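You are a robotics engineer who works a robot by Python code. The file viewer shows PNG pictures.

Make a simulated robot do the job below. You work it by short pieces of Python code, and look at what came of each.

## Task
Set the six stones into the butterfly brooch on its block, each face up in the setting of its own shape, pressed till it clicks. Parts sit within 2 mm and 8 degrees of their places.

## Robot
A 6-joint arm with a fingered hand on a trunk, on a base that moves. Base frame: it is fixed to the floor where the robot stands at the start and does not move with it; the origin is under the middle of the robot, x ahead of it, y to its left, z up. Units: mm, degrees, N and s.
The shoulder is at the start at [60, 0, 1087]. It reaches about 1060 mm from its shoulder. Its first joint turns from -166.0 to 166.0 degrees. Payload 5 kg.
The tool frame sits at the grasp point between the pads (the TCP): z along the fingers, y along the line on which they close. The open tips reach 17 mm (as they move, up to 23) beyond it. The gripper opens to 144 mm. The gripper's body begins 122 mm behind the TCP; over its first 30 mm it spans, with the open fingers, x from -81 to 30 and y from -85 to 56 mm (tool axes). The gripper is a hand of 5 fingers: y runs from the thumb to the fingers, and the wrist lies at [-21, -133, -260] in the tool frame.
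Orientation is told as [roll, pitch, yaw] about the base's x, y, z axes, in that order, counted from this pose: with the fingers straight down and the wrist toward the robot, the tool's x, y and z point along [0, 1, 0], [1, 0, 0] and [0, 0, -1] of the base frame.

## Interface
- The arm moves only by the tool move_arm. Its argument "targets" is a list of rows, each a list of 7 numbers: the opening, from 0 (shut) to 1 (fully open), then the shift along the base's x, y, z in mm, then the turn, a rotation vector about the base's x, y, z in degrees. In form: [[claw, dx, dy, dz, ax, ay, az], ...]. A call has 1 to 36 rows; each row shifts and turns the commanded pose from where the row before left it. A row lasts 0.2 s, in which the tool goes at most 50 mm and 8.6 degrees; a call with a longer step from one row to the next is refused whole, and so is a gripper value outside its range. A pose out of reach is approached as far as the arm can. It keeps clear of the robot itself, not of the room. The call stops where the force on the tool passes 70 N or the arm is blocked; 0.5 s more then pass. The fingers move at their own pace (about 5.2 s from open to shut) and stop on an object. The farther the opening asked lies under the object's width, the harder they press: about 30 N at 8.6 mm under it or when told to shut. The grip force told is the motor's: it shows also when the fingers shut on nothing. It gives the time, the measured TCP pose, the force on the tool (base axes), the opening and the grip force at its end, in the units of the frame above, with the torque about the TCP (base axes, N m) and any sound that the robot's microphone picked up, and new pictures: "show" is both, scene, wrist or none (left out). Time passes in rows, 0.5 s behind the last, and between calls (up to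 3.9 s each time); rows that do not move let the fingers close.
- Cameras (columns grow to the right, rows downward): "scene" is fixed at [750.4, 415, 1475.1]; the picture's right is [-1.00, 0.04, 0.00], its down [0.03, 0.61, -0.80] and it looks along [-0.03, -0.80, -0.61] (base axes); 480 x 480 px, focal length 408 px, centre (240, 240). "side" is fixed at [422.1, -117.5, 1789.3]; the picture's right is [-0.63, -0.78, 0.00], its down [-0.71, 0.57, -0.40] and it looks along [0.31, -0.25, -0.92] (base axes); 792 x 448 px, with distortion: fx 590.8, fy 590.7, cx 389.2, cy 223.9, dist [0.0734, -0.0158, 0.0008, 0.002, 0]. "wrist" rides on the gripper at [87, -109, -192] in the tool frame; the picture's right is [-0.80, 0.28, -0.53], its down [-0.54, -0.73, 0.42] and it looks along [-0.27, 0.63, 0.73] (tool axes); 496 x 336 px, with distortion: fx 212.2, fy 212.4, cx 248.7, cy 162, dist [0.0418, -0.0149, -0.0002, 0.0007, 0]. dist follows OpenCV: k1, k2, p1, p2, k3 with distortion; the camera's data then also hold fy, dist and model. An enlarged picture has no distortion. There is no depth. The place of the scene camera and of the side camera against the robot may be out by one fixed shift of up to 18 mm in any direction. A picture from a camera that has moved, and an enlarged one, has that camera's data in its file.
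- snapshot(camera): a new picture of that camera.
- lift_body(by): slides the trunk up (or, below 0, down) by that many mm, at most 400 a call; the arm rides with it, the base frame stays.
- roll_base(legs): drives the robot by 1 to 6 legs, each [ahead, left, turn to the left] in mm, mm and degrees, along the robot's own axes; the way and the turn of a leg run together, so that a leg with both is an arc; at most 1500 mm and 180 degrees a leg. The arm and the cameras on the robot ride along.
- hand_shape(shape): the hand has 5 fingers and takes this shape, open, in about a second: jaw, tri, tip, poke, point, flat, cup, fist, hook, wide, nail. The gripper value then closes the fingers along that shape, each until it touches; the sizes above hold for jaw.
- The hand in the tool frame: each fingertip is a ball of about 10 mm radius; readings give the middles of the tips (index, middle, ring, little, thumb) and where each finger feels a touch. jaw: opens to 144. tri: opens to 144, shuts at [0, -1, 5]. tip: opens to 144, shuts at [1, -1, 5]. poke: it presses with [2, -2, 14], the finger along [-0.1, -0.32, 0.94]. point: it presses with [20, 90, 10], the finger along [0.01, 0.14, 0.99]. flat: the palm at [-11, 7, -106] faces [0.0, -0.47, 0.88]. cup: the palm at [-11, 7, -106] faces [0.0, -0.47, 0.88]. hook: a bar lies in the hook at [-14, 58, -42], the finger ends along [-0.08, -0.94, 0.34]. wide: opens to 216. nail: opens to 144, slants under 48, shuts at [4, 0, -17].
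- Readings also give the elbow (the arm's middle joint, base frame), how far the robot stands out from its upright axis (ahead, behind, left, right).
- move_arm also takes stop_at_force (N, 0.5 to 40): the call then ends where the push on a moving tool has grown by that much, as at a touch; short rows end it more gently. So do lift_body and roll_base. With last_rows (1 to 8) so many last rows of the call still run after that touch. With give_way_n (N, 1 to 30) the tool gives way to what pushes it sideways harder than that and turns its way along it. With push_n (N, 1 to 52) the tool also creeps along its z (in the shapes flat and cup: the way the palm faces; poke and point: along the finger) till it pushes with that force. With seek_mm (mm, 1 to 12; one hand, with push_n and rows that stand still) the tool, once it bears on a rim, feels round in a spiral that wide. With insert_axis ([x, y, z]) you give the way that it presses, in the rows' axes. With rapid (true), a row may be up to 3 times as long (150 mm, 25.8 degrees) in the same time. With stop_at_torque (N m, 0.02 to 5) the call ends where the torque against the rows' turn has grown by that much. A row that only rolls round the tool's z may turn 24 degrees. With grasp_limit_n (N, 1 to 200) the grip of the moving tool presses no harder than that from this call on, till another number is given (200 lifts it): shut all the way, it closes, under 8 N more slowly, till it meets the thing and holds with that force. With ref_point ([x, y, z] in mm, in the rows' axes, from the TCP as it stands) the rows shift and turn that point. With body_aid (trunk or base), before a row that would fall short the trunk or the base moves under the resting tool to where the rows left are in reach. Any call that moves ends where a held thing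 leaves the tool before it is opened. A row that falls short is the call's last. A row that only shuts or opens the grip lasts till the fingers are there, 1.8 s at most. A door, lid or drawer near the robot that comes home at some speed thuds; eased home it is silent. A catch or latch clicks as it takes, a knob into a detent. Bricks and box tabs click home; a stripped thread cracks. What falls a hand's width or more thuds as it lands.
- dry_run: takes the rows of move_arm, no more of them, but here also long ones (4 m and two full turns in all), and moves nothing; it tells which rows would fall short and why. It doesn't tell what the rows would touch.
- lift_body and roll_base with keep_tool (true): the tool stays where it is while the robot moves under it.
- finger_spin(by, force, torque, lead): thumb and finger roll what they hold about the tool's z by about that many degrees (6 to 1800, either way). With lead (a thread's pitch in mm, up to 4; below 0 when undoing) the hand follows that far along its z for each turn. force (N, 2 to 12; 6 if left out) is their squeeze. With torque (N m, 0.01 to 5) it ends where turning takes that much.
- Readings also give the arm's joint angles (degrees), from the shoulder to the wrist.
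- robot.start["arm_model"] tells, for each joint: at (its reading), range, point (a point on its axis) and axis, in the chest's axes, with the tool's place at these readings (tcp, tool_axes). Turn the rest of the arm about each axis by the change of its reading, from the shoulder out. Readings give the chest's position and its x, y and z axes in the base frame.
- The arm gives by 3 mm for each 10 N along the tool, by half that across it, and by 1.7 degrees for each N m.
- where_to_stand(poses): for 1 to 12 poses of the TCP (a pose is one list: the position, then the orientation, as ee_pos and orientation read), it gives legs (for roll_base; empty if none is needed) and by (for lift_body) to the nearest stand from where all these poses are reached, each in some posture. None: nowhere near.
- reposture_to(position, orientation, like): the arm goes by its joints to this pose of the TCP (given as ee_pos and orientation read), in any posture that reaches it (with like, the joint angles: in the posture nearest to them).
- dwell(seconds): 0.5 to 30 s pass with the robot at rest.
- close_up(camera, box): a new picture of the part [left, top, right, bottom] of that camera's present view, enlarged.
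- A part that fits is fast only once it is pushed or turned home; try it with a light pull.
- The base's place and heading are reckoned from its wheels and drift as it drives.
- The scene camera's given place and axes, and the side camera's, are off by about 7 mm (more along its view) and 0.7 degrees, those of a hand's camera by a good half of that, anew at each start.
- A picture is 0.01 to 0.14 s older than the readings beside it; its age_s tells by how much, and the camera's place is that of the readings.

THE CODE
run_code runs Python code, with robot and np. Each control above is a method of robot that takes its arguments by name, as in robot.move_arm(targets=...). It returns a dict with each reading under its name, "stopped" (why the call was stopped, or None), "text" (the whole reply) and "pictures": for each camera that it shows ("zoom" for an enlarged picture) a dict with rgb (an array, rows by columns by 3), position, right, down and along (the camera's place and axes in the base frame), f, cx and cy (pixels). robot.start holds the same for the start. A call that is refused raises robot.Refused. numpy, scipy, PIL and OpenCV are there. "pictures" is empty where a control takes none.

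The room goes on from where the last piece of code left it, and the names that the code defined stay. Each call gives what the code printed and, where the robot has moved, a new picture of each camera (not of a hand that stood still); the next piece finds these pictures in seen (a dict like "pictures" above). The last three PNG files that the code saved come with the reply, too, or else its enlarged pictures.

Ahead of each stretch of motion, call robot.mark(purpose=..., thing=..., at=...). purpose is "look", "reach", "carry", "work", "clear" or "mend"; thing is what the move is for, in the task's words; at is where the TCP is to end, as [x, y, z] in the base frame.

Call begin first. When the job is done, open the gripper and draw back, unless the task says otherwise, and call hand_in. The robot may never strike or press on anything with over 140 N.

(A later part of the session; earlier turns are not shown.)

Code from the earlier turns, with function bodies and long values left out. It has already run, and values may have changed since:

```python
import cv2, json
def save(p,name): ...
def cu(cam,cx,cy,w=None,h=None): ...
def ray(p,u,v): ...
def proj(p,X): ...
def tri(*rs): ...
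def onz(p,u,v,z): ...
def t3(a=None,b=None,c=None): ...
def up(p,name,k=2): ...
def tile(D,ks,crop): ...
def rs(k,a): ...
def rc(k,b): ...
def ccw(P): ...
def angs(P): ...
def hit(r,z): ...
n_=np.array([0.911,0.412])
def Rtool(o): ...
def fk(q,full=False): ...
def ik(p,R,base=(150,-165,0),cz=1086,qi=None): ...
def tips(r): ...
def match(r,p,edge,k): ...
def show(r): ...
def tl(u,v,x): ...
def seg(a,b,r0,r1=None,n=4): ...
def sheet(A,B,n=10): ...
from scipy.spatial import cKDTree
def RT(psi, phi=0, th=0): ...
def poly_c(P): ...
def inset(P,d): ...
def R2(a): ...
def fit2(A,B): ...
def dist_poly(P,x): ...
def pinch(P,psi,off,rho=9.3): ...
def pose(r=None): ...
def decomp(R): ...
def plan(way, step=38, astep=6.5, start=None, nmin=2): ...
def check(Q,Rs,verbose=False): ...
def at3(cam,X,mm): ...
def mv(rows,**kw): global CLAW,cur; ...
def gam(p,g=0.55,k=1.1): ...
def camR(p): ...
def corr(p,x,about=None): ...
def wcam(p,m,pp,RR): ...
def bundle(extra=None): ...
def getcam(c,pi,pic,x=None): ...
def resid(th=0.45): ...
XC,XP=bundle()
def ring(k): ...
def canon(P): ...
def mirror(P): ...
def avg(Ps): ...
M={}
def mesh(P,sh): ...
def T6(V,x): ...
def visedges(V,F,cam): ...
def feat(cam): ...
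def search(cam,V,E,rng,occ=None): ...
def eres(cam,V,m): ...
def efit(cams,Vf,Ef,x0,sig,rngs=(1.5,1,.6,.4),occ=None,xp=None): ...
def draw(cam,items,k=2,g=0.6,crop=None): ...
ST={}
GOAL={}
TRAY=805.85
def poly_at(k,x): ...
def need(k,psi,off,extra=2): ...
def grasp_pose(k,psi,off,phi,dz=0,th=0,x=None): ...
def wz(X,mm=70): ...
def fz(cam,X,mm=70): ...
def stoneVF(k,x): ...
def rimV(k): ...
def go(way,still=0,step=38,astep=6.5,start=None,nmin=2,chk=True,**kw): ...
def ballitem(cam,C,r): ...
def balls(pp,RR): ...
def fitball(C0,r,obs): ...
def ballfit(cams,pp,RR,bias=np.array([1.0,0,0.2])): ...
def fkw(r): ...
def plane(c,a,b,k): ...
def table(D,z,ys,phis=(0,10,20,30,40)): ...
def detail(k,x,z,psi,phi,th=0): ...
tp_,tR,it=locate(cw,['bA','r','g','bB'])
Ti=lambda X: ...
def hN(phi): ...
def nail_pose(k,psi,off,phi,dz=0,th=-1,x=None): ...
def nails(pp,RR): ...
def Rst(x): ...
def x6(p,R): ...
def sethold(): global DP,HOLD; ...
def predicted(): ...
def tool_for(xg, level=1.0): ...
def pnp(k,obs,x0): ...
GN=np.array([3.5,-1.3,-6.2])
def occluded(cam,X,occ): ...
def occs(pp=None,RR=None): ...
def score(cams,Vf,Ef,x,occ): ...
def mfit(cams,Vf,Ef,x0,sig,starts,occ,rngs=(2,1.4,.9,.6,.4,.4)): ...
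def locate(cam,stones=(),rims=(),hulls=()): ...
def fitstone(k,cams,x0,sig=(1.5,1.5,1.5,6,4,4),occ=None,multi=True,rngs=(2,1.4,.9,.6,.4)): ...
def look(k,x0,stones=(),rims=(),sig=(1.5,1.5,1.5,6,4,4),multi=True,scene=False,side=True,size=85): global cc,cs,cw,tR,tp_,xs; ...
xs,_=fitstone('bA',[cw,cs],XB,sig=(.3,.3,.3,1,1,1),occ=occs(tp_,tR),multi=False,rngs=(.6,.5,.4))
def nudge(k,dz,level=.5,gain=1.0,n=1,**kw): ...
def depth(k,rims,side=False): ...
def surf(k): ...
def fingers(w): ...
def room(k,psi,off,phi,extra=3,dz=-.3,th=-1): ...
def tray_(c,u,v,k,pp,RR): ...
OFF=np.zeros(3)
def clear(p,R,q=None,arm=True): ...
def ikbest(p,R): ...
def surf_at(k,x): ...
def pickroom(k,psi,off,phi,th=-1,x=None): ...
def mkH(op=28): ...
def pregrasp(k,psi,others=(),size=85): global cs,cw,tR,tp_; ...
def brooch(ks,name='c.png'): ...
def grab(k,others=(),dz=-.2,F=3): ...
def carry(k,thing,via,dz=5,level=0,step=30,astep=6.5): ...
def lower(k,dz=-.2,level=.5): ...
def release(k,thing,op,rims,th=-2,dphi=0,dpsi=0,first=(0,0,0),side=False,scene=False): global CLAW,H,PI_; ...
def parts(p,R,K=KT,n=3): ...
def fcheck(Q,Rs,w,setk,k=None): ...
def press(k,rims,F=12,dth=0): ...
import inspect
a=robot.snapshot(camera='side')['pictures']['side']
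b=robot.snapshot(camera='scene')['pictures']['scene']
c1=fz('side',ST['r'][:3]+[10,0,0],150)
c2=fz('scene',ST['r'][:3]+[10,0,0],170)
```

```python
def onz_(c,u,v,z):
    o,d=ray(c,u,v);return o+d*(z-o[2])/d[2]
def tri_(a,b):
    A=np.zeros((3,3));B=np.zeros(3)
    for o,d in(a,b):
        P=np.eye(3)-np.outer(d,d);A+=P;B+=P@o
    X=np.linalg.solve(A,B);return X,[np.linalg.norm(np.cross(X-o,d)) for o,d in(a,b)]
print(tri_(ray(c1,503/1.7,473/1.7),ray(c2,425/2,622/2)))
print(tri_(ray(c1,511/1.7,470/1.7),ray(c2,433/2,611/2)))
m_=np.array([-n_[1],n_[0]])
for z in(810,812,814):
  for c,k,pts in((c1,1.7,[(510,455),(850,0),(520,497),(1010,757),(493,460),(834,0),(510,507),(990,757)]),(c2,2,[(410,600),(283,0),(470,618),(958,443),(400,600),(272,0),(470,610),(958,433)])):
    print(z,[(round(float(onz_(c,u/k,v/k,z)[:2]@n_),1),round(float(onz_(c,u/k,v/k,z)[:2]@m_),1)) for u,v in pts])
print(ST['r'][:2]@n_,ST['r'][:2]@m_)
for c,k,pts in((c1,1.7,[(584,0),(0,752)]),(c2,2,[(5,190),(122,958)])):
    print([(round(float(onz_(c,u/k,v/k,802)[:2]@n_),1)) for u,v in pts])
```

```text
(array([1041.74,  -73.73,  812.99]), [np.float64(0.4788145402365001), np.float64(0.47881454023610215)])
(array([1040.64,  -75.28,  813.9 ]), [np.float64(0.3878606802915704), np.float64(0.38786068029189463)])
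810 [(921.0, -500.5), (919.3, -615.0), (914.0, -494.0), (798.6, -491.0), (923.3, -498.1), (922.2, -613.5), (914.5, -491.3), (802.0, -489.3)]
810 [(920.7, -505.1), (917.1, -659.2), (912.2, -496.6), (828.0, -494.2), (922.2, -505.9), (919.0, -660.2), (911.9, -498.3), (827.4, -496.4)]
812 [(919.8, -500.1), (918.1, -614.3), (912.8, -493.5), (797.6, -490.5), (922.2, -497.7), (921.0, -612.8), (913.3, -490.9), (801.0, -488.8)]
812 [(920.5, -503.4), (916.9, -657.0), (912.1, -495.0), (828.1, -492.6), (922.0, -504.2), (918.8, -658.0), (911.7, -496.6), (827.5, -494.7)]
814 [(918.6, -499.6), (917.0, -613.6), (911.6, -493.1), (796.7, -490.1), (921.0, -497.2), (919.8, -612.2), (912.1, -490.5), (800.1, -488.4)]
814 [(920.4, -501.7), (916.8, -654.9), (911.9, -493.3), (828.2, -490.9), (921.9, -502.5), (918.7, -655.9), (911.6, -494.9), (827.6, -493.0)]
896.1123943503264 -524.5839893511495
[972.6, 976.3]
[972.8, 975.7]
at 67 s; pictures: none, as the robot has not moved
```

```python
RIMP=np.array([[*(n_*918.7+m_*m),811.8] for m in np.arange(-700,-492,.5)]+[[*(n_*n+m_*(-493.2+(912-n)*.026)),811.8] for n in np.arange(752,919,.5)])
KR=cKDTree(RIMP)
H=mkH(13)
def rimroom(k,psi,phi,th,w):
    c=ST[k][:2];R=RT(psi,phi,th);p=np.array([*c,ST[k][2]+hN(abs(phi))-.3])-R@GN;S=fingers(w);X=S[:,:3]@R.T+p
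    d=KR.query(X)[0]-S[:,3]-2.2;j=d.argmin()
    SS=H[:,:3]@R.T+p;dw=972-SS[:,:2]@n_-H[:,3]
    q=ikbest(p,R);dd,q=clear(p,R,q)
    print(psi,phi,th,'rim %.1f'%d[j],S[j,:3].round(0),'wall %.0f'%dw.min(),H[dw.argmin(),:3].round(0),round(dd['w']),q.round(0))
for psi in(-42.3,-35,-27.3,-12.3):
    for phi in(0,3,6,10):
        rimroom('r',psi,phi,-1,21.5)
for psi in(-54.9,-39.9,-24.9,-9.9,5.1,20.1):
    for phi in(0,3,6,10):
        room('r',psi,0,phi)
```

```text
-42.3 0 -1 rim -2.1 [  2. -33. -22.] wall 17 [  93. -117. -206.] 17 [-10.  62.   0.  56. -54.  54.  63.]
-42.3 3 -1 rim -1.8 [  2. -33. -22.] wall 8 [  93. -117. -206.] 8 [-11.  64.   0.  52. -56.  59.  59.]
-42.3 6 -1 rim -1.5 [  2. -33. -22.] wall -1 [  93. -117. -206.] -1 [-11.  67.   0.  47. -57.  64.  54.]
-42.3 10 -1 rim -1.2 [  2. -33. -22.] wall -13 [  93. -117. -206.] -13 [-12.  71.   0.  38. -60.  72.  48.]
-35 0 -1 rim -1.2 [  1. -36. -23.] wall 27 [  7.  63. -52.] 27 [ -9.  60.   0.  60. -52.  46.  58.]
-35 3 -1 rim -0.9 [  2. -33. -22.] wall 24 [  15.   40. -108.] 24 [-10.  62.   0.  56. -53.  51.  55.]
-35 6 -1 rim -0.8 [  2. -33. -22.] wall 18 [  93. -117. -206.] 18 [-10.  64.   0.  52. -55.  56.  52.]
-35 10 -1 rim -0.7 [  4.  22. -20.] wall 7 [  93. -117. -206.] 7 [-11.  67.   0.  46. -57.  63.  47.]
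-27.3 0 -1 rim -1.8 [  4.  25. -21.] wall 20 [  7.  63. -52.] 20 [ -8.  58.   0.  63. -47.  39.  51.]
-27.3 3 -1 rim -1.9 [  4.  22. -20.] wall 18 [  7.  63. -52.] 18 [ -9.  60.   0.  60. -50.  44.  50.]
-27.3 6 -1 rim -2.0 [  4.  22. -20.] wall 16 [  7.  63. -52.] 16 [ -9.  61.   0.  57. -52.  48.  47.]
-27.3 10 -1 rim -2.1 [  4.  22. -20.] wall 11 [  13.   34. -117.] 11 [-11.  63.   0.  53. -55.  54.  44.]
-12.3 0 -1 rim -4.0 [  4.  22. -20.] wall 9 [  7.  63. -52.] 9 [ -5.  57.   0.  66. -32.  29.  29.]
-12.3 3 -1 rim -3.9 [  4.  19. -18.] wall 7 [  7.  63. -52.] 7 [ -6.  57.   0.  64. -37.  32.  31.]
-12.3 6 -1 rim -3.9 [  4.  19. -18.] wall 6 [  7.  63. -52.] 6 [ -7.  58.   0.  63. -42.  35.  33.]
-12.3 10 -1 rim -3.9 [  4.  19. -18.] wall 4 [  7.  63. -52.] 4 [ -8.  59.   0.  61. -47.  39.  34.]
r -54.9 0 0 dev 0 {'bA': -3.0, 'bB': -4.1} y11 t64 [-65.  37.  83.]
r -54.9 0 3 dev 0 {'bA': -2.6, 'bB': -3.7} y16 t59 [-64.  41.  79.]
r -54.9 0 6 dev 0 {'bA': -2.2, 'bB': -3.3} y21 t54 [-64.  46.  75.]
r -54.9 0 10 dev 0 {'bA': -1.7, 'bB': -2.8} y29 t47 [-65.  51.  71.]
r -39.9 0 0 dev 0 {'bA': -1.3, 'bB': -4.4} y11 t57 [-62.  24.  72.]
r -39.9 0 3 dev 0 {'bA': -0.8, 'bB': -4.0} y17 t53 [-63.  28.  70.]
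r -39.9 0 6 dev 0 {'bA': -0.3, 'bB': -3.7} y22 t49 [-64.  32.  68.]
r -39.9 0 10 dev 0 {'bA': -0.4, 'bB': -3.3} y30 t44 [-66.  37.  66.]
r -24.9 0 0 dev 0 {'bA': 0.2, 'bB': -4.5} y4 t53 [-41.  12.  44.]
r -24.9 0 3 dev 0 {'bA': 0.3, 'bB': -4.1} y11 t50 [-51.  15.  51.]
r -24.9 0 6 dev 0 {'bA': 0.2, 'bB': -3.8} y17 t48 [-57.  19.  54.]
r -24.9 0 10 dev 0 {'bA': 0.2, 'bB': -3.4} y26 t46 [-63.  24.  57.]
r -9.9 0 0 dev 0 {'bB': -3.6, 'pB': 1.9, 'g': 0.7} y-5 t48 [ 24.  11. -35.]
r -9.9 0 3 dev 0 {'bB': -3.4, 'g': 1.1} y1 t47 [  5.  10. -17.]
r -9.9 0 6 dev 0 {'bB': -3.3, 'g': 1.2} y8 t46 [-17.   9.   5.]
r -9.9 0 10 dev 0 {'bB': -3.2, 'g': 1.3} y18 t46 [-44.  11.  29.]
r 5.1 0 0 dev 0 {'bB': -2.3, 'pB': -0.0, 'g': -1.9} y-20 t47 [ 45.  22. -75.]
r 5.1 0 3 dev 0 {'bB': -2.2, 'pB': 0.5, 'g': -1.2} y-12 t48 [ 43.  18. -73.]
r 5.1 0 6 dev 0 {'bB': -2.2, 'pB': 1.1, 'g': -0.6} y-4 t48 [ 40.  15. -68.]
r 5.1 0 10 dev 0 {'bB': -2.1, 'pB': 1.8, 'g': -0.3} y5 t49 [ 31.  10. -58.]
r 20.1 0 0 dev 0 {'bB': -0.7, 'pB': 1.6, 'g': -4.4} y-44 t45 [ 43.  35. -94.]
r 20.1 0 3 dev 0 {'bB': -0.7, 'pB': 1.7, 'g': -3.7} y-40 t45 [ 44.  31. -94.]
r 20.1 0 6 dev 0 {'bB': -0.7, 'pB': 1.9, 'g': -3.1} y-27 t46 [ 46.  27. -95.]
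r 20.1 0 10 dev 0 {'bB': -0.7, 'pB': 2.0, 'g': -2.4} y-10 t47 [ 49.  22. -97.]
at 67 s; pictures: none, as the robot has not moved
```

```python
SET=['bA','pB','pA']
psi,phi,th=-37,7,-1
H=mkH(14)
gp=np.array([*ST['r'][:2],TRAY+3.4])-RT(psi,phi,th)@GN;print(gp)
S=fingers(18.4);X=S[:,:3]@RT(psi,phi,th).T+gp;d=KR.query(X)[0]-S[:,3]-2.2;print(d[S[:,1]>0].min(),d[S[:,1]<0].min())
a0=decomp(tR)
way=[[*(tp_+[5,8,14]),a0[0]+.5,a0[1]-.5,a0[2]+.3,.12],[*(tp_*.5+gp*.5)[:2],862,-43,16,-2,.065],[*(gp+[-8,-10,22]),psi,phi+.3,th,.065],[*(gp+[0,0,4]),psi,phi,th,.065]]
rows,Q,Rs=plan(way,start=(tp_,tR),step=36);check(Q,Rs,True);fcheck(Q[1:],Rs[1:],24,SET)
print([round(float((KR.query(S[:,:3]@R.T+q[:3])[0]-S[:,3]-2.2).min()),1) for q,R in zip(Q,Rs)][-5:])
print(robot.dry_run(targets=rows)['text'])
print(np.round(rows,2))
```

```text
[1031.25 -112.83  803.5 ]
1.9423199604403747 1.3705616033039414
[ 837. -358.  840.] {'y': 19, 't': 55, 'w': 193, 'b': 150, 'e': 0} [  4.  44.   0.  84. -69.  66.  49.]
[ 839. -355.  848.] {'y': 20, 't': 51, 'w': 191, 'b': 155, 'e': 0} [  3.  44.   0.  84. -69.  67.  49.]
[ 843. -349.  854.] {'y': 25, 't': 46, 'w': 187, 'b': 158, 'e': 0} [  3.  43.   0.  84. -69.  67.  48.]
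[ 851. -338.  856.] {'y': 34, 't': 38, 'w': 179, 'b': 158, 'e': 0} [  2.  43.   0.  83. -68.  67.  49.]
[ 864. -320.  859.] {'y': 52, 't': 29, 'w': 167, 'b': 159, 'e': 0} [  1.  43.   0.  82. -67.  66.  49.]
[ 883. -297.  860.] {'y': 74, 't': 25, 'w': 150, 'b': 154, 'e': 0} [ -1.  44.   0.  80. -66.  65.  50.]
[ 905. -271.  861.] {'y': 100, 't': 20, 'w': 131, 'b': 142, 'e': 0} [ -2.  45.   0.  77. -64.  64.  51.]
[ 927. -245.  862.] {'y': 127, 't': 29, 'w': 112, 'b': 129, 'e': 0} [ -4.  47.   0.  75. -63.  63.  51.]
[ 946. -220.  861.] {'y': 152, 't': 39, 'w': 94, 'b': 117, 'e': 0} [ -5.  48.   0.  71. -61.  62.  51.]
[ 967. -194.  857.] {'y': 181, 't': 50, 'w': 75, 'b': 103, 'e': 0} [ -7.  51.   0.  68. -60.  61.  51.]
[ 987. -168.  849.] {'y': 209, 't': 66, 'w': 56, 'b': 89, 'e': 0} [ -8.  54.   0.  64. -58.  60.  51.]
[1004. -147.  840.] {'y': 234, 't': 79, 'w': 40, 'b': 76, 'e': 0} [ -9.  57.   0.  60. -57.  59.  51.]
[1017. -131.  832.] {'y': 242, 't': 86, 'w': 28, 'b': 68, 'e': 0} [-10.  59.   0.  56. -56.  59.  51.]
[1025. -121.  824.] {'y': 245, 't': 91, 'w': 18, 'b': 62, 'e': 0} [-10.  62.   0.  53. -56.  60.  51.]
[1029. -116.  815.] {'y': 247, 't': 94, 'w': 13, 'b': 57, 'e': 0} [-11.  63.   0.  51. -56.  60.  51.]
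[1031. -113.  808.] {'y': 248, 't': 95, 'w': 10, 'b': 52, 'e': 0} [-11.  65.   0.  49. -56.  60.  51.]
{'y': 19.4, 't': 19.9, 'w': 9.5, 'b': 52.5, 'e': 0.0} 15 rows
{'bA': 17.0, 'pB': 9.6, 'pA': 7.6, 'r_tray': 6.2, 'g_tray': 45.9, 'bB_tray': 51.1}
[40.8, 30.9, 21.1, 12.6, 5.0]
every row is in reach
fingertips at the last pose, as now bent (base frame): [[1050.0, -119.0, 820.0], [1026.0, -113.0, 874.0], [1010.0, -127.0, 889.0], [1000.0, -138.0, 900.0], [1019.0, -96.0, 824.0]]
[[ 0.12  1.78  3.04  7.88  0.01 -0.21  0.18]
 [ 0.12  3.76  5.78  6.38  0.1  -0.42  0.33]
 [ 0.12  7.97 10.92  2.37  0.38 -0.88  0.6 ]
 [ 0.11 13.72 17.36  2.15  0.82 -1.49  0.93]
 [ 0.09 18.78 23.01  1.73  1.24 -1.99  1.23]
 [ 0.08 21.79 26.42  1.16  1.52 -2.2   1.42]
 [ 0.07 21.69 26.49  0.54  1.53 -2.04  1.42]
 [ 0.06 19.66 24.6  -0.84  1.36 -1.66  1.34]
 [ 0.06 20.9  26.37 -4.62  1.49 -1.68  1.53]
 [ 0.06 20.08 25.41 -7.36  1.44 -1.52  1.47]
 [ 0.06 17.01 21.53 -8.68  1.18 -1.16  1.14]
 [ 0.06 12.5  15.79 -8.72  0.77 -0.72  0.65]
 [ 0.06  7.63  9.59 -7.91  0.34 -0.28  0.14]
 [ 0.06  4.36  5.45 -8.85  0.15 -0.11 -0.  ]
 [ 0.06  2.38  2.97 -7.47  0.04 -0.03 -0.  ]]
at 67 s; pictures: scene, wrist, side
```

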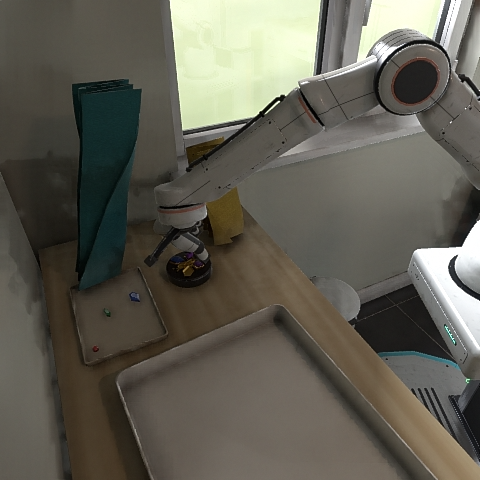

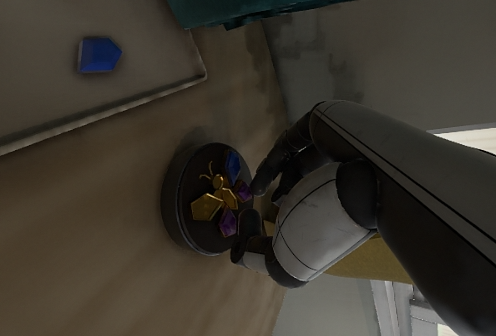

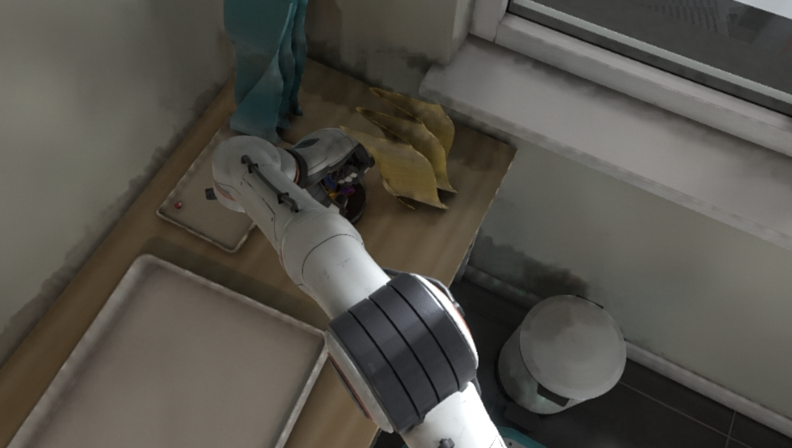

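```python
psi,phi,th=-37,5.5,-1
gp=np.array([*ST['r'][:2],TRAY+3.4])-RT(psi,phi,th)@GN;print(gp)
way=[[*(tp_+[5,8,14]),a0[0]+.5,a0[1]-.5,a0[2]+.3,.12],[*(tp_*.5+gp*.5)[:2],862,-43,14,-2,.065],[*(gp+[-8,-10,23]),psi,phi+.3,th,.065],[*(gp+[0,0,5]),psi,phi,th,.065]]
rows,Q,Rs=plan(way,start=(tp_,tR),step=36);check(Q,Rs)
for i,r_ in enumerate(rows): r_[0]=.12 if i<4 else .065
robot.mark(purpose='reach',thing='red stone',at=list(gp))
mv(rows)
H=mkH(9.4)
pregrasp('r',psi,(),85)
```

```text
[1031.34 -112.71  803.39]
{'y': 19.4, 't': 19.9, 'w': 13.8, 'b': 53.7, 'e': 0.0} 15 rows
{'stopped': None, 'clock': 70.7, 'ee_pos': [1031.1, -111.9, 806.3], 'orientation': [-6.0, 1.5, -36.5], 'wrist_force': [-0.5, -0.5, -0.1], 'moment': [-0.03, 0.0, -0.02], 'gripper_width': 8.3, 'gripper_force': 0.0}
{'fingertips': [[4.2, 15.7, -14.7], [-11.6, -4.5, -66.5], [-35.0, -10.6, -78.2], [-51.1, -11.7, -87.7], [2.9, -15.5, -18.2]], 'joint angles': [-10.7, 63.8, 0.0, 50.9, -54.7, 58.4, 51.2], 'elbow': [543.9, -106.4, 1208.7], "joints allow a turn about the tool's z of": [20.0, -80.0], 'robot x, y, heading': [161.9, -166.0, -0.2], 'chest position': [161.2, -164.9, 1086.3]}
tool correction [-0.29 -0.12  0.6  -0.   -0.    0.  ] (0.033, [44]) 21
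true [1030.81 -112.02  806.9 ] [-36.5   6.   -1.5] to go [ 0.53 -0.7  -3.51] along/lateral [ 0.84 -0.24]
at 71 s; pictures: scene, wrist, side, a.png, b.png
```

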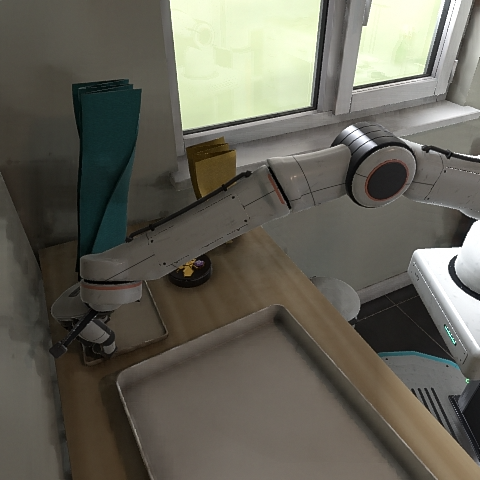

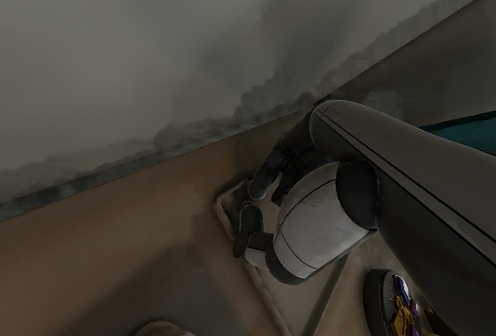

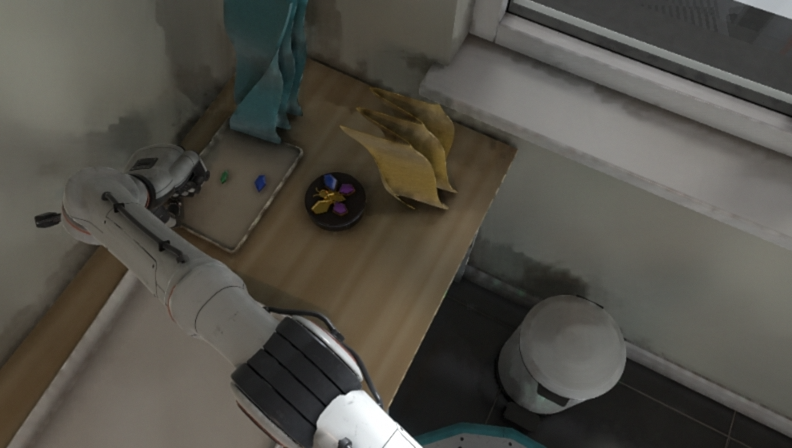

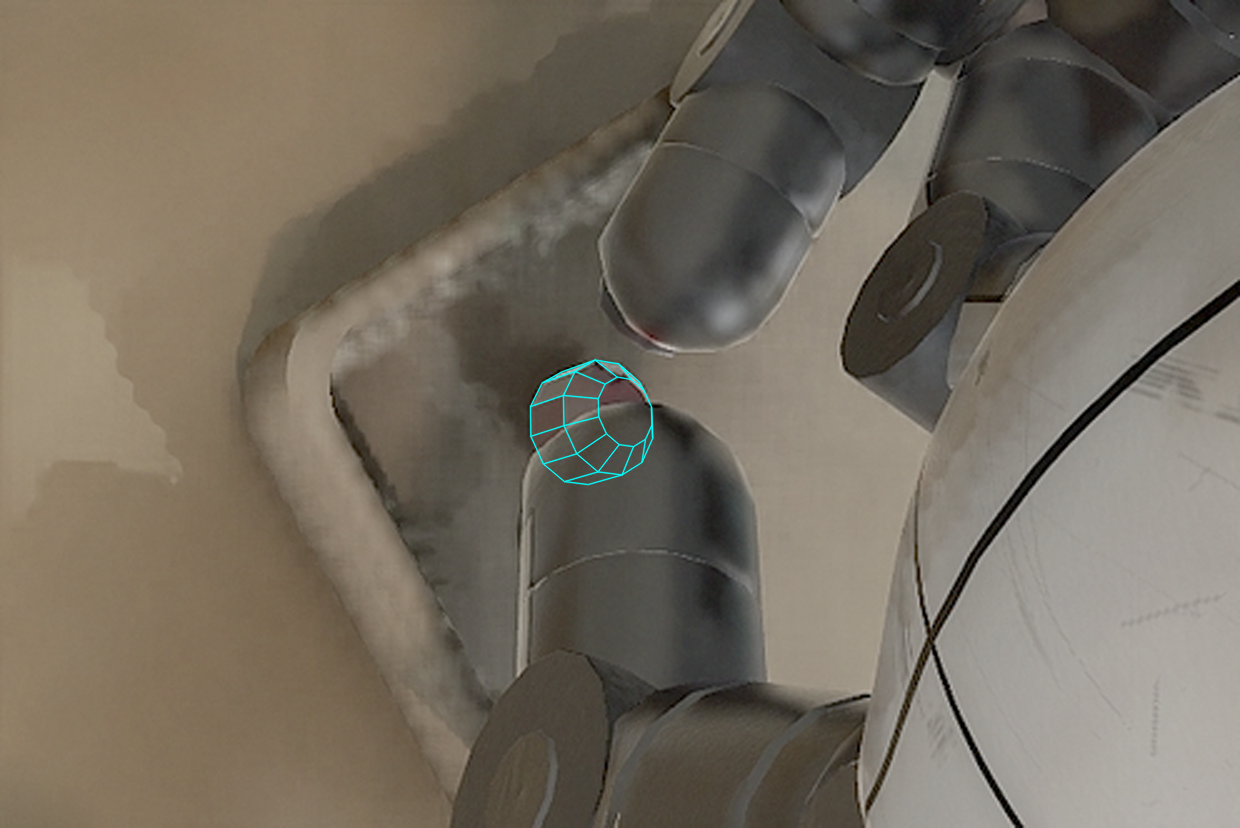

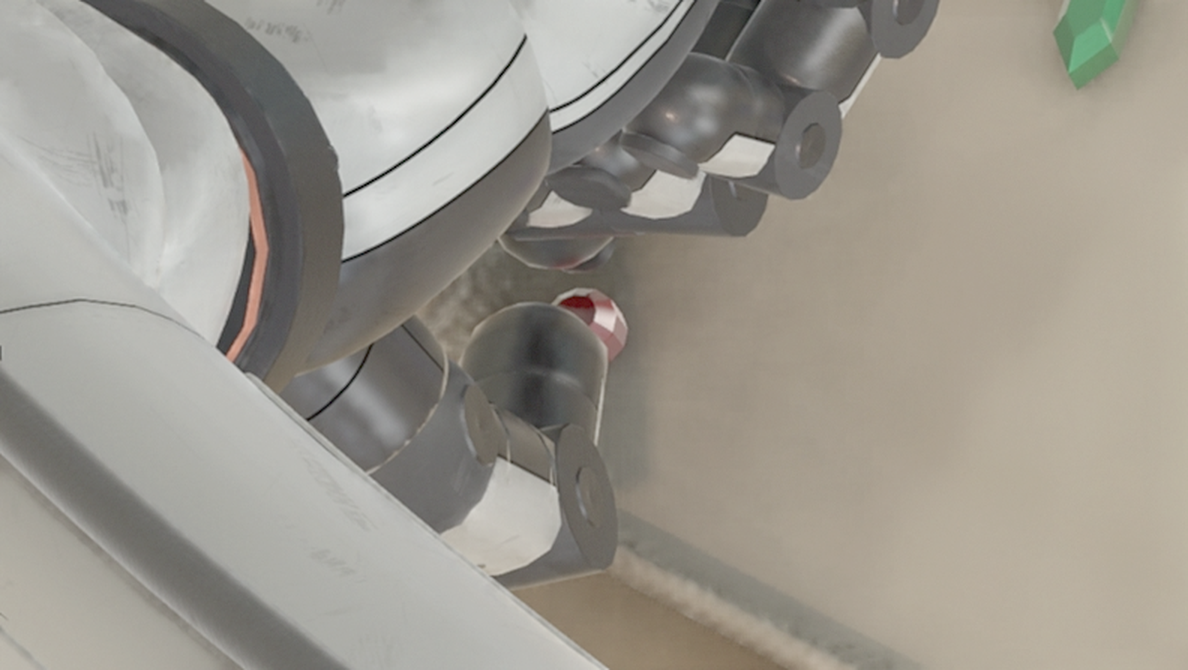

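```python
grab('r',(),dz=0,F=3)
```

```text
{'stopped': None, 'clock': 72.1, 'ee_pos': [1032.9, -112.9, 803.7], 'orientation': [-6.0, 1.4, -36.7], 'wrist_force': [1.2, 1.0, 1.0], 'moment': [-0.01, 0.01, -0.01], 'gripper_width': 2.4, 'gripper_force': 3.3}
{'mean force': [0.25, -0.45, 0.87], 'fingertips': [[4.8, 11.6, -15.6], [-12.7, -5.4, -72.0], [-35.3, -9.9, -84.5], [-50.7, -10.0, -92.8], [2.5, -14.1, -16.6]], 'touch': [[2.2, 3.6, -6.1], None, None, None, [2.2, -7.1, -6.5]], 'joint angles': [-10.6, 64.2, 0.0, 50.6, -54.8, 58.2, 51.4], 'elbow': [548.9, -103.1, 1205.5], "joints allow a turn about the tool's z of": [20.0, -80.0], 'robot x, y, heading': [161.9, -166.0, -0.2], 'chest position': [161.2, -164.9, 1086.3]}
r pose [1034.19 -109.16  806.72    1.09    0.51    0.39] (0.062, [39, 29]) 21
tool [1032.4 -113.3  804.5] [-36.7   6.   -1.4] stone in tool [ 4.14 -1.09 -2.64]
at 72 s; pictures: scene, wrist, side, a.png, b.png
```

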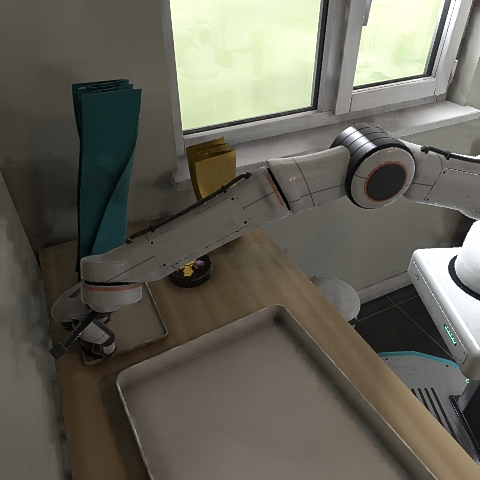

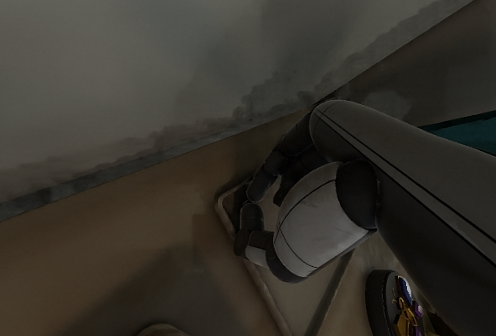

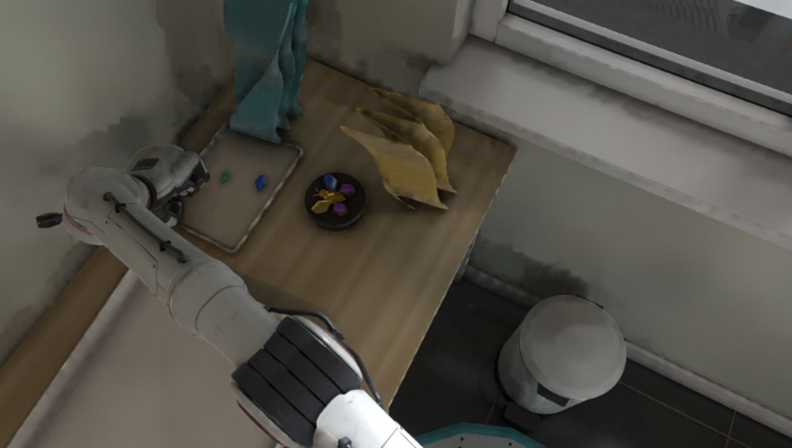

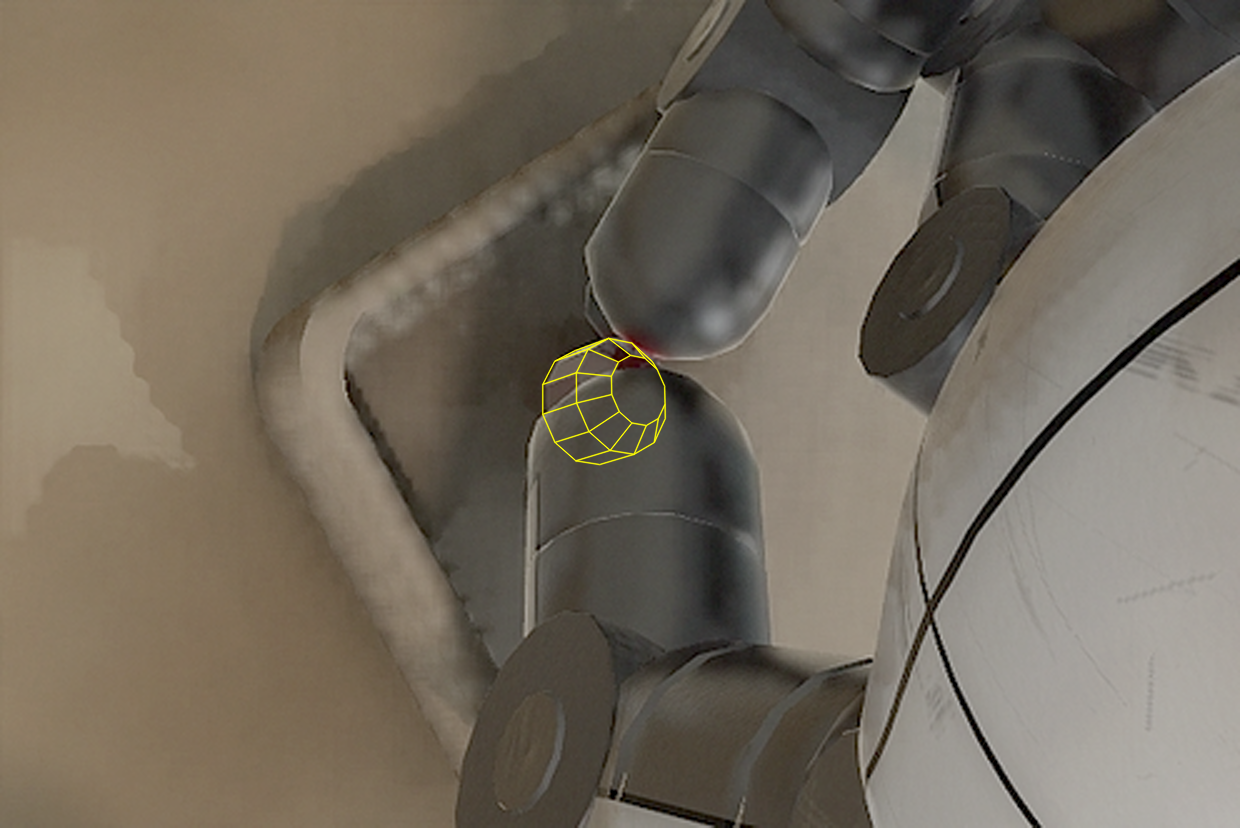

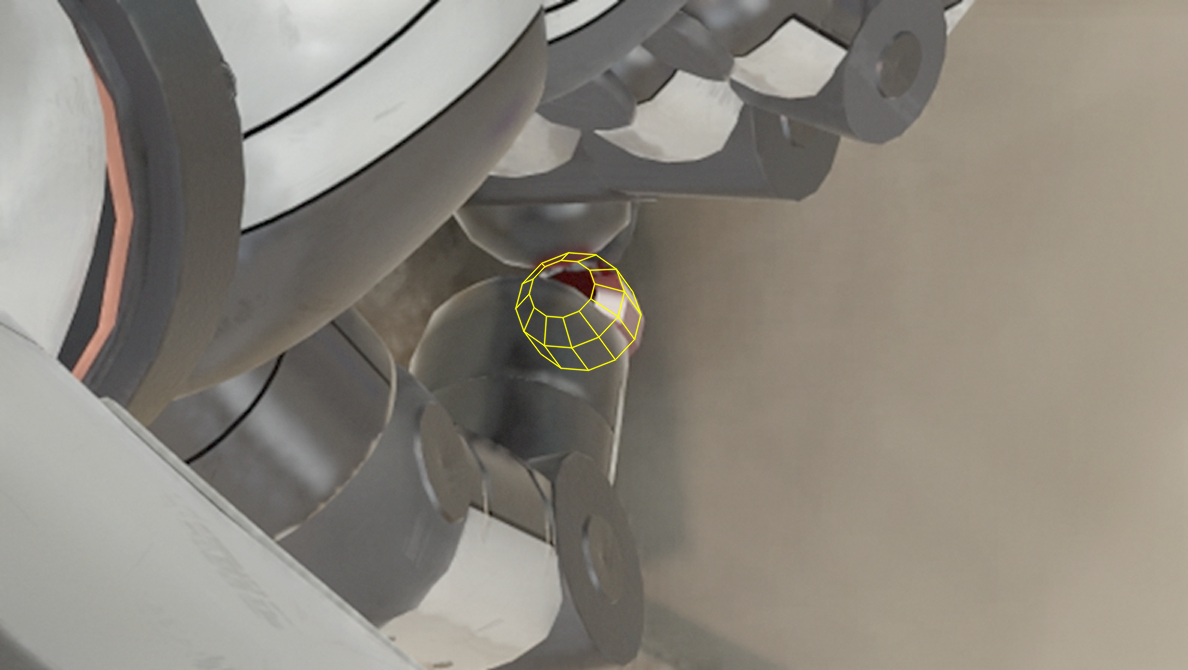

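```python
def stack(cam,X,mm,n=4):
    cs_=[(wz(X,mm) if cam=='wrist' else fz(cam,X,mm)) for _ in range(n)]
    c=dict(cs_[0]);c['rgb']=np.clip(np.mean([q['rgb'].astype(float) for q in cs_],0)+.5,0,255).astype(np.uint8);c['F']=np.mean([q['rgb'].astype(float) for q in cs_],0)
    for kk in [k for k in c if k.startswith('_')]: del c[kk]
    return c
def view(c,X,mm,items=(),px=640,g=.5):
    u,v=proj(c,X)[0];s=px/(mm*c['f']/((np.array(X)-c['position'])@c['along']))
    A=np.array([[s,0,px/2-s*u],[0,s,px/2-s*v]]);im=cv2.warpAffine(c.get('F',c['rgb'].astype(float)).astype(np.float32),A,(px,px),flags=cv2.INTER_CUBIC)
    im=np.clip(im,0,255);im=(np.clip(im/np.percentile(im,99),0,1)**g*255).astype(np.uint8);im2=im.copy()
    for V,E,col in items:
        U=proj(c,V)*s+A[:,2]
        for a,b,*_ in E: cv2.line(im2,tuple((U[a]*16).astype(int).tolist()),tuple((U[b]*16).astype(int).tolist()),col,1,cv2.LINE_AA,4)
    return np.hstack([im,im2])
def sitem(k,x,c,col=(255,255,0)):
    V,F=stoneVF(k,x);return (V,visedges(V,F,c),col)
def ritem(k): return (rimV(k),[(i,(i+1)%len(M[k])) for i in range(len(M[k]))],(0,255,255))
cw2=wcam(stack('wrist',xs[:3]+[0,0,4],55),XC[12:18],tp_,tR);cs2=stack('side',xs[:3],100)
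save(view(cw2,xs[:3]+[0,0,4],26,[sitem('r',xs,cw2)]),'a.png');save(view(cs2,xs[:3]+[0,0,4],26,[sitem('r',xs,cs2)]),'b.png')
save(view(c1,ST['r'][:3]+[0,0,4],26,[sitem('r',ST['r'],c1)]),'c.png')
```

```text
at 72 s; pictures: a.png, b.png, c.png
```

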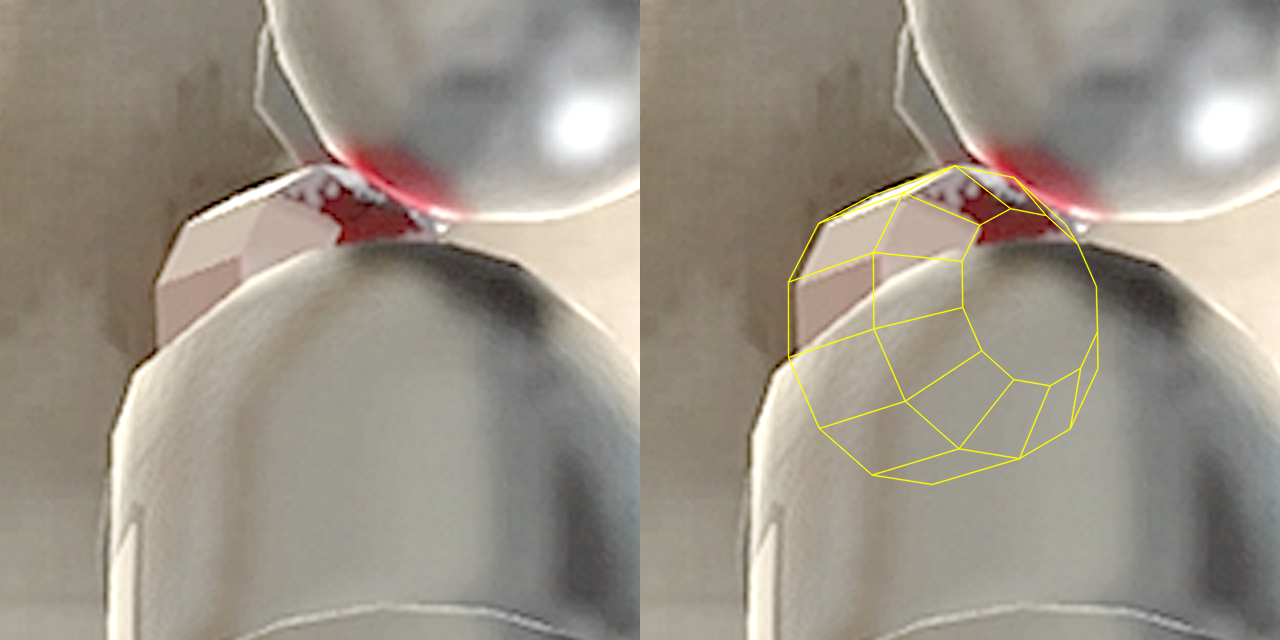

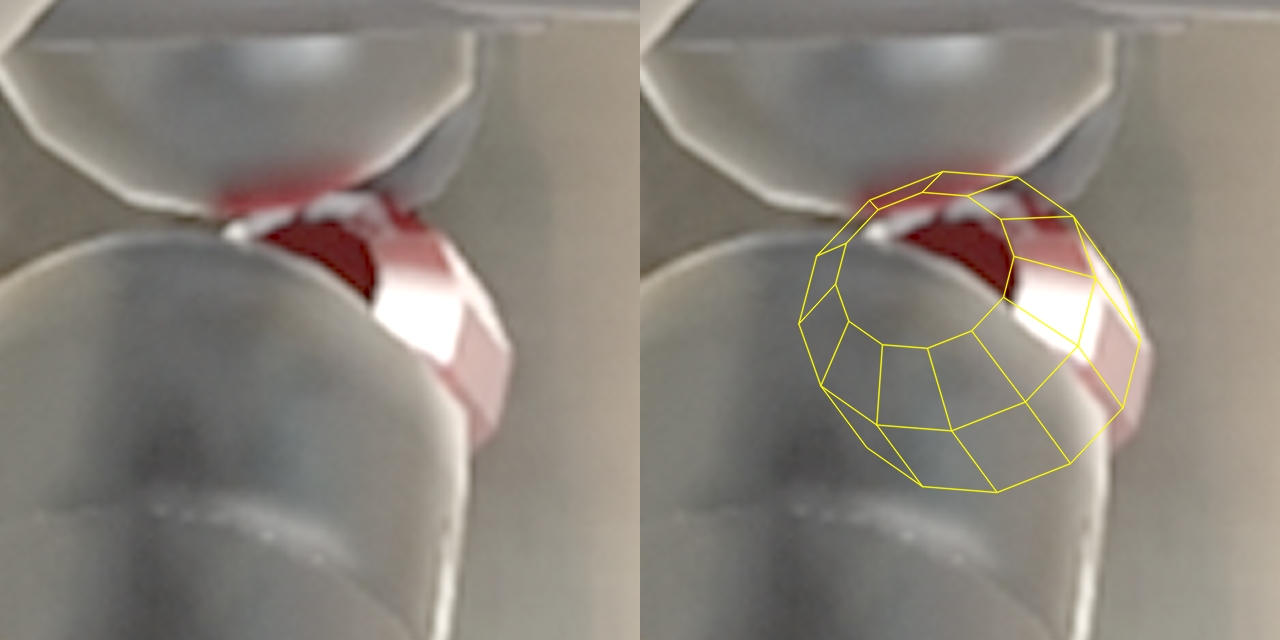

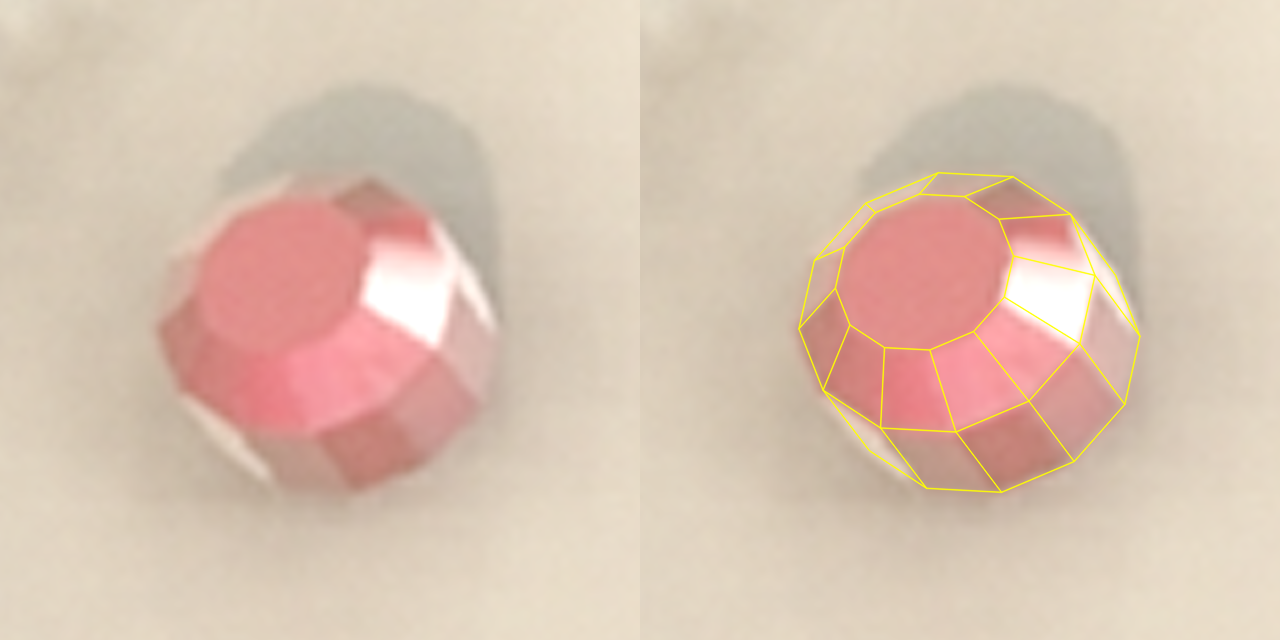

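```python
tp_=tp_+[0,0,-.6];xs=np.r_[tp_+tR@[3.9,-1.1,-2.7],2.3,0,0];print(xs)
GOAL['r'][3]=5.13
H=mkH(3);sethold()
p1,R1_=tool_for(GOAL['r'][:6]+[0,0,5,0,0,0],0);a1=decomp(R1_);a0=decomp(tR)
via=[(.03,.02,[0,0,16]),(.5,.5,[0,0,42]),(.96,.97,[0,0,40])]
way=[[*(tp_+(p1-tp_)*[f,f,0]+o),*(a0+(a1-a0)*g),0] for f,g,o in via]+[[*p1,*a1,0]]
rows,Q,Rs=plan(way,start=(tp_,tR),step=30);check(Q,Rs);fcheck(Q,Rs,11.5,SET,'r')
dr=robot.dry_run(targets=rows)['text'];print(dr[:60])
assert dr.startswith('every')
robot.mark(purpose='carry',thing='red stone',at=list(p1-[0,0,5]))
mv(rows)
look('r',predicted(),rims=['bB','g'],size=90,sig=(1,1,1,3,3,3))
```

```text
[1034.05 -109.34  806.2     2.3     0.      0.  ]
{'y': 18.6, 't': 22.5, 'w': 11.7, 'b': 54.8, 'e': 0.0} 15 rows
{'bA': 3.8, 'pB': 15.5, 'pA': 22.5, 'g_tray': 40.7, 'bB_tray': 38.0}
every row is in reach
fingertips at the last pose, as now be
{'stopped': None, 'clock': 75.4, 'ee_pos': [870.2, -327.4, 835.6], 'orientation': [-5.6, 1.7, -33.5], 'wrist_force': [0.4, -0.4, -0.3], 'moment': [0.01, 0.0, 0.02], 'gripper_width': 2.4, 'gripper_force': 3.5}
{'fingertips': [[4.8, 11.6, -15.6], [-12.2, -4.3, -73.0], [-34.7, -9.1, -85.6], [-51.9, -9.9, -94.3], [2.5, -14.1, -16.6]], 'touch': [[2.1, 5.3, -6.2], None, None, None, [1.9, -7.1, -7.3]], 'joint angles': [9.3, 34.4, 0.0, 99.4, -58.7, 26.7, 59.9], 'elbow': [445.9, -202.9, 1357.2], "joints allow a turn about the tool's z of": [110.0, -10.0], 'robot x, y, heading': [161.9, -166.0, -0.2], 'chest position': [161.4, -165.7, 1086.6]}
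tool correction [ 0.7  -0.31  0.67 -0.01 -0.   -0.01] (0.035, [64]) 58
r pose [ 872.36 -324.04  838.51    4.58    0.06    2.14] (0.044, [35, 0]) 16
tool [ 870.9  -327.71  836.27] [-33.51   5.61  -1.69] stone in tool [ 3.63 -0.87 -2.58]
at 75 s; pictures: scene, wrist, side, a.png, b.png
```

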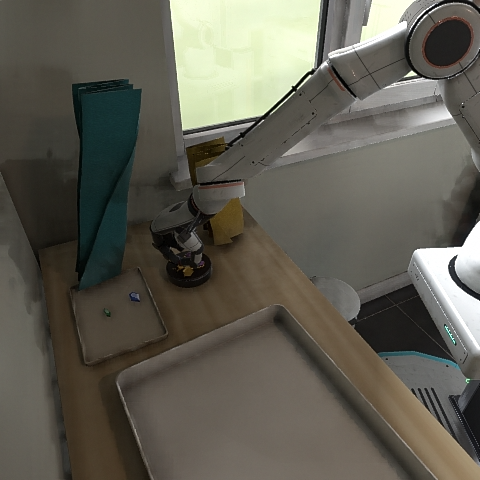

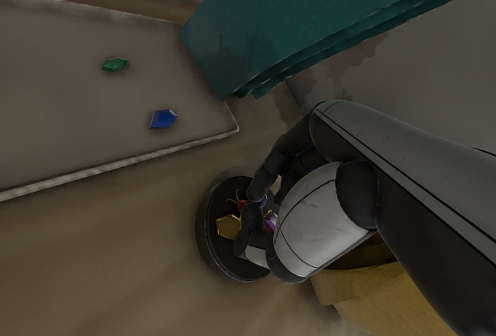

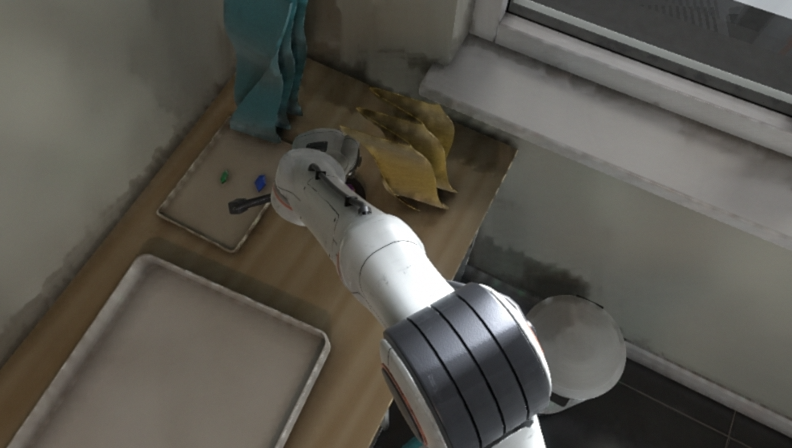

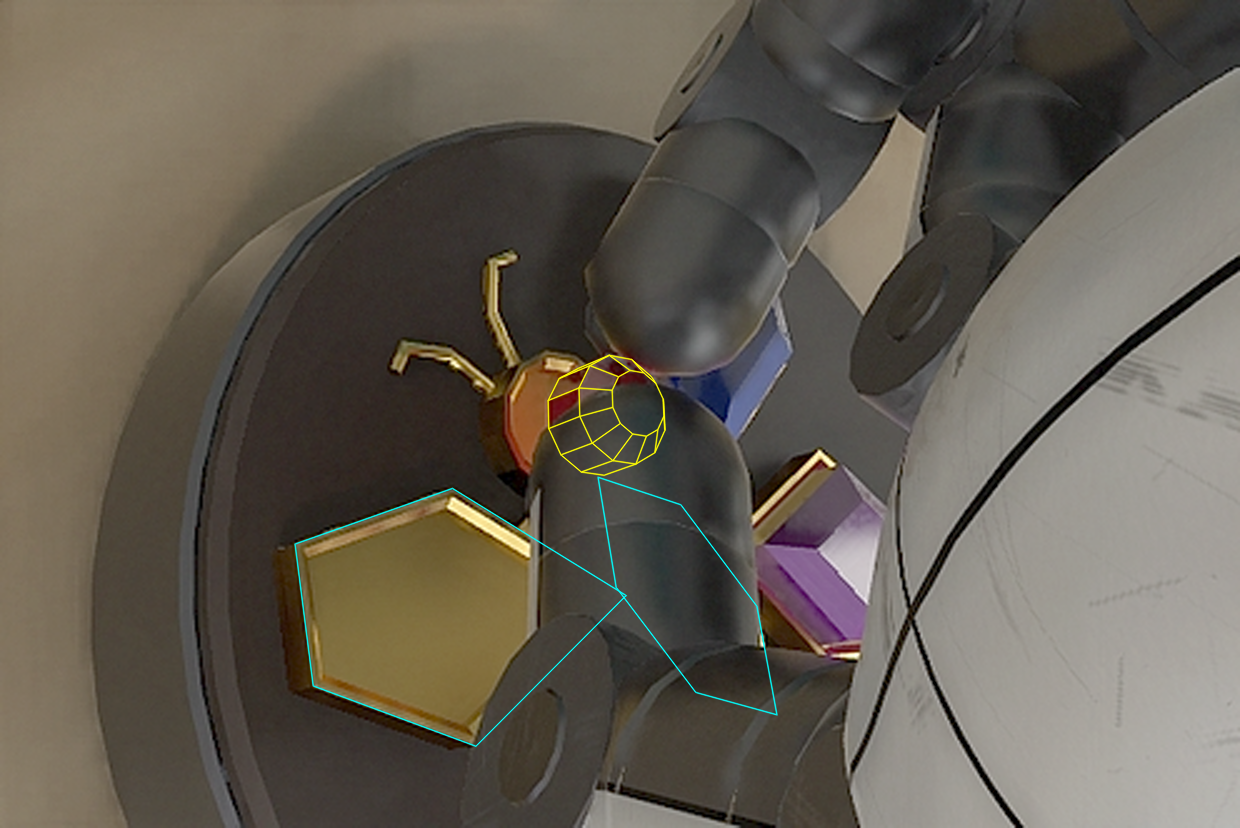

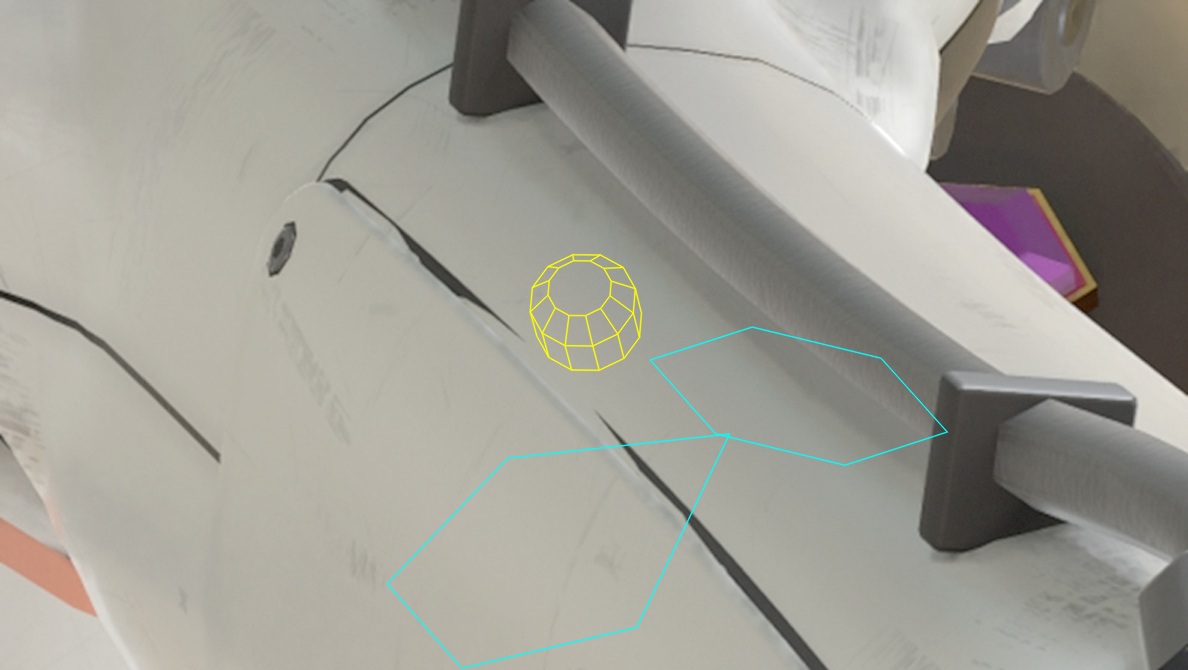

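```python
look('r',xs,rims=['bB','r'],size=75,sig=(1,1,1,3,3,3),side=False,scene=True)
def closeviews(k,mm=28,cams=('wrist','scene'),X=None):
    X=xs[:3]+[0,0,2] if X is None else X
    for cam,n in zip(cams,'abc'):
        c=wcam(stack('wrist',X,max(55,mm*1.1)),XC[12:18],tp_,tR) if cam=='wrist' else stack(cam,X,100)
        save(view(c,X,mm,[sitem(k,xs,c),ritem(k)],g=.6),n+'.png')
closeviews('r',30,X=GOAL['r'][:3]+[0,0,5]);print(xs-GOAL['r'][:6])
```

```text
tool correction [ 0.74 -0.33  0.57 -0.02  0.   -0.03] (0.047, [83]) 76
r pose [ 872.47 -324.34  838.04    4.47   -0.39    1.59] (0.031, [29, 43]) 34
tool [ 870.94 -327.73  836.17] [-33.53   5.61  -1.69] stone in tool [ 3.47 -0.66 -2.2 ]
[-0.76 -0.42  4.64 -0.66 -0.39  1.59]
at 75 s; pictures: a.png, b.png
```

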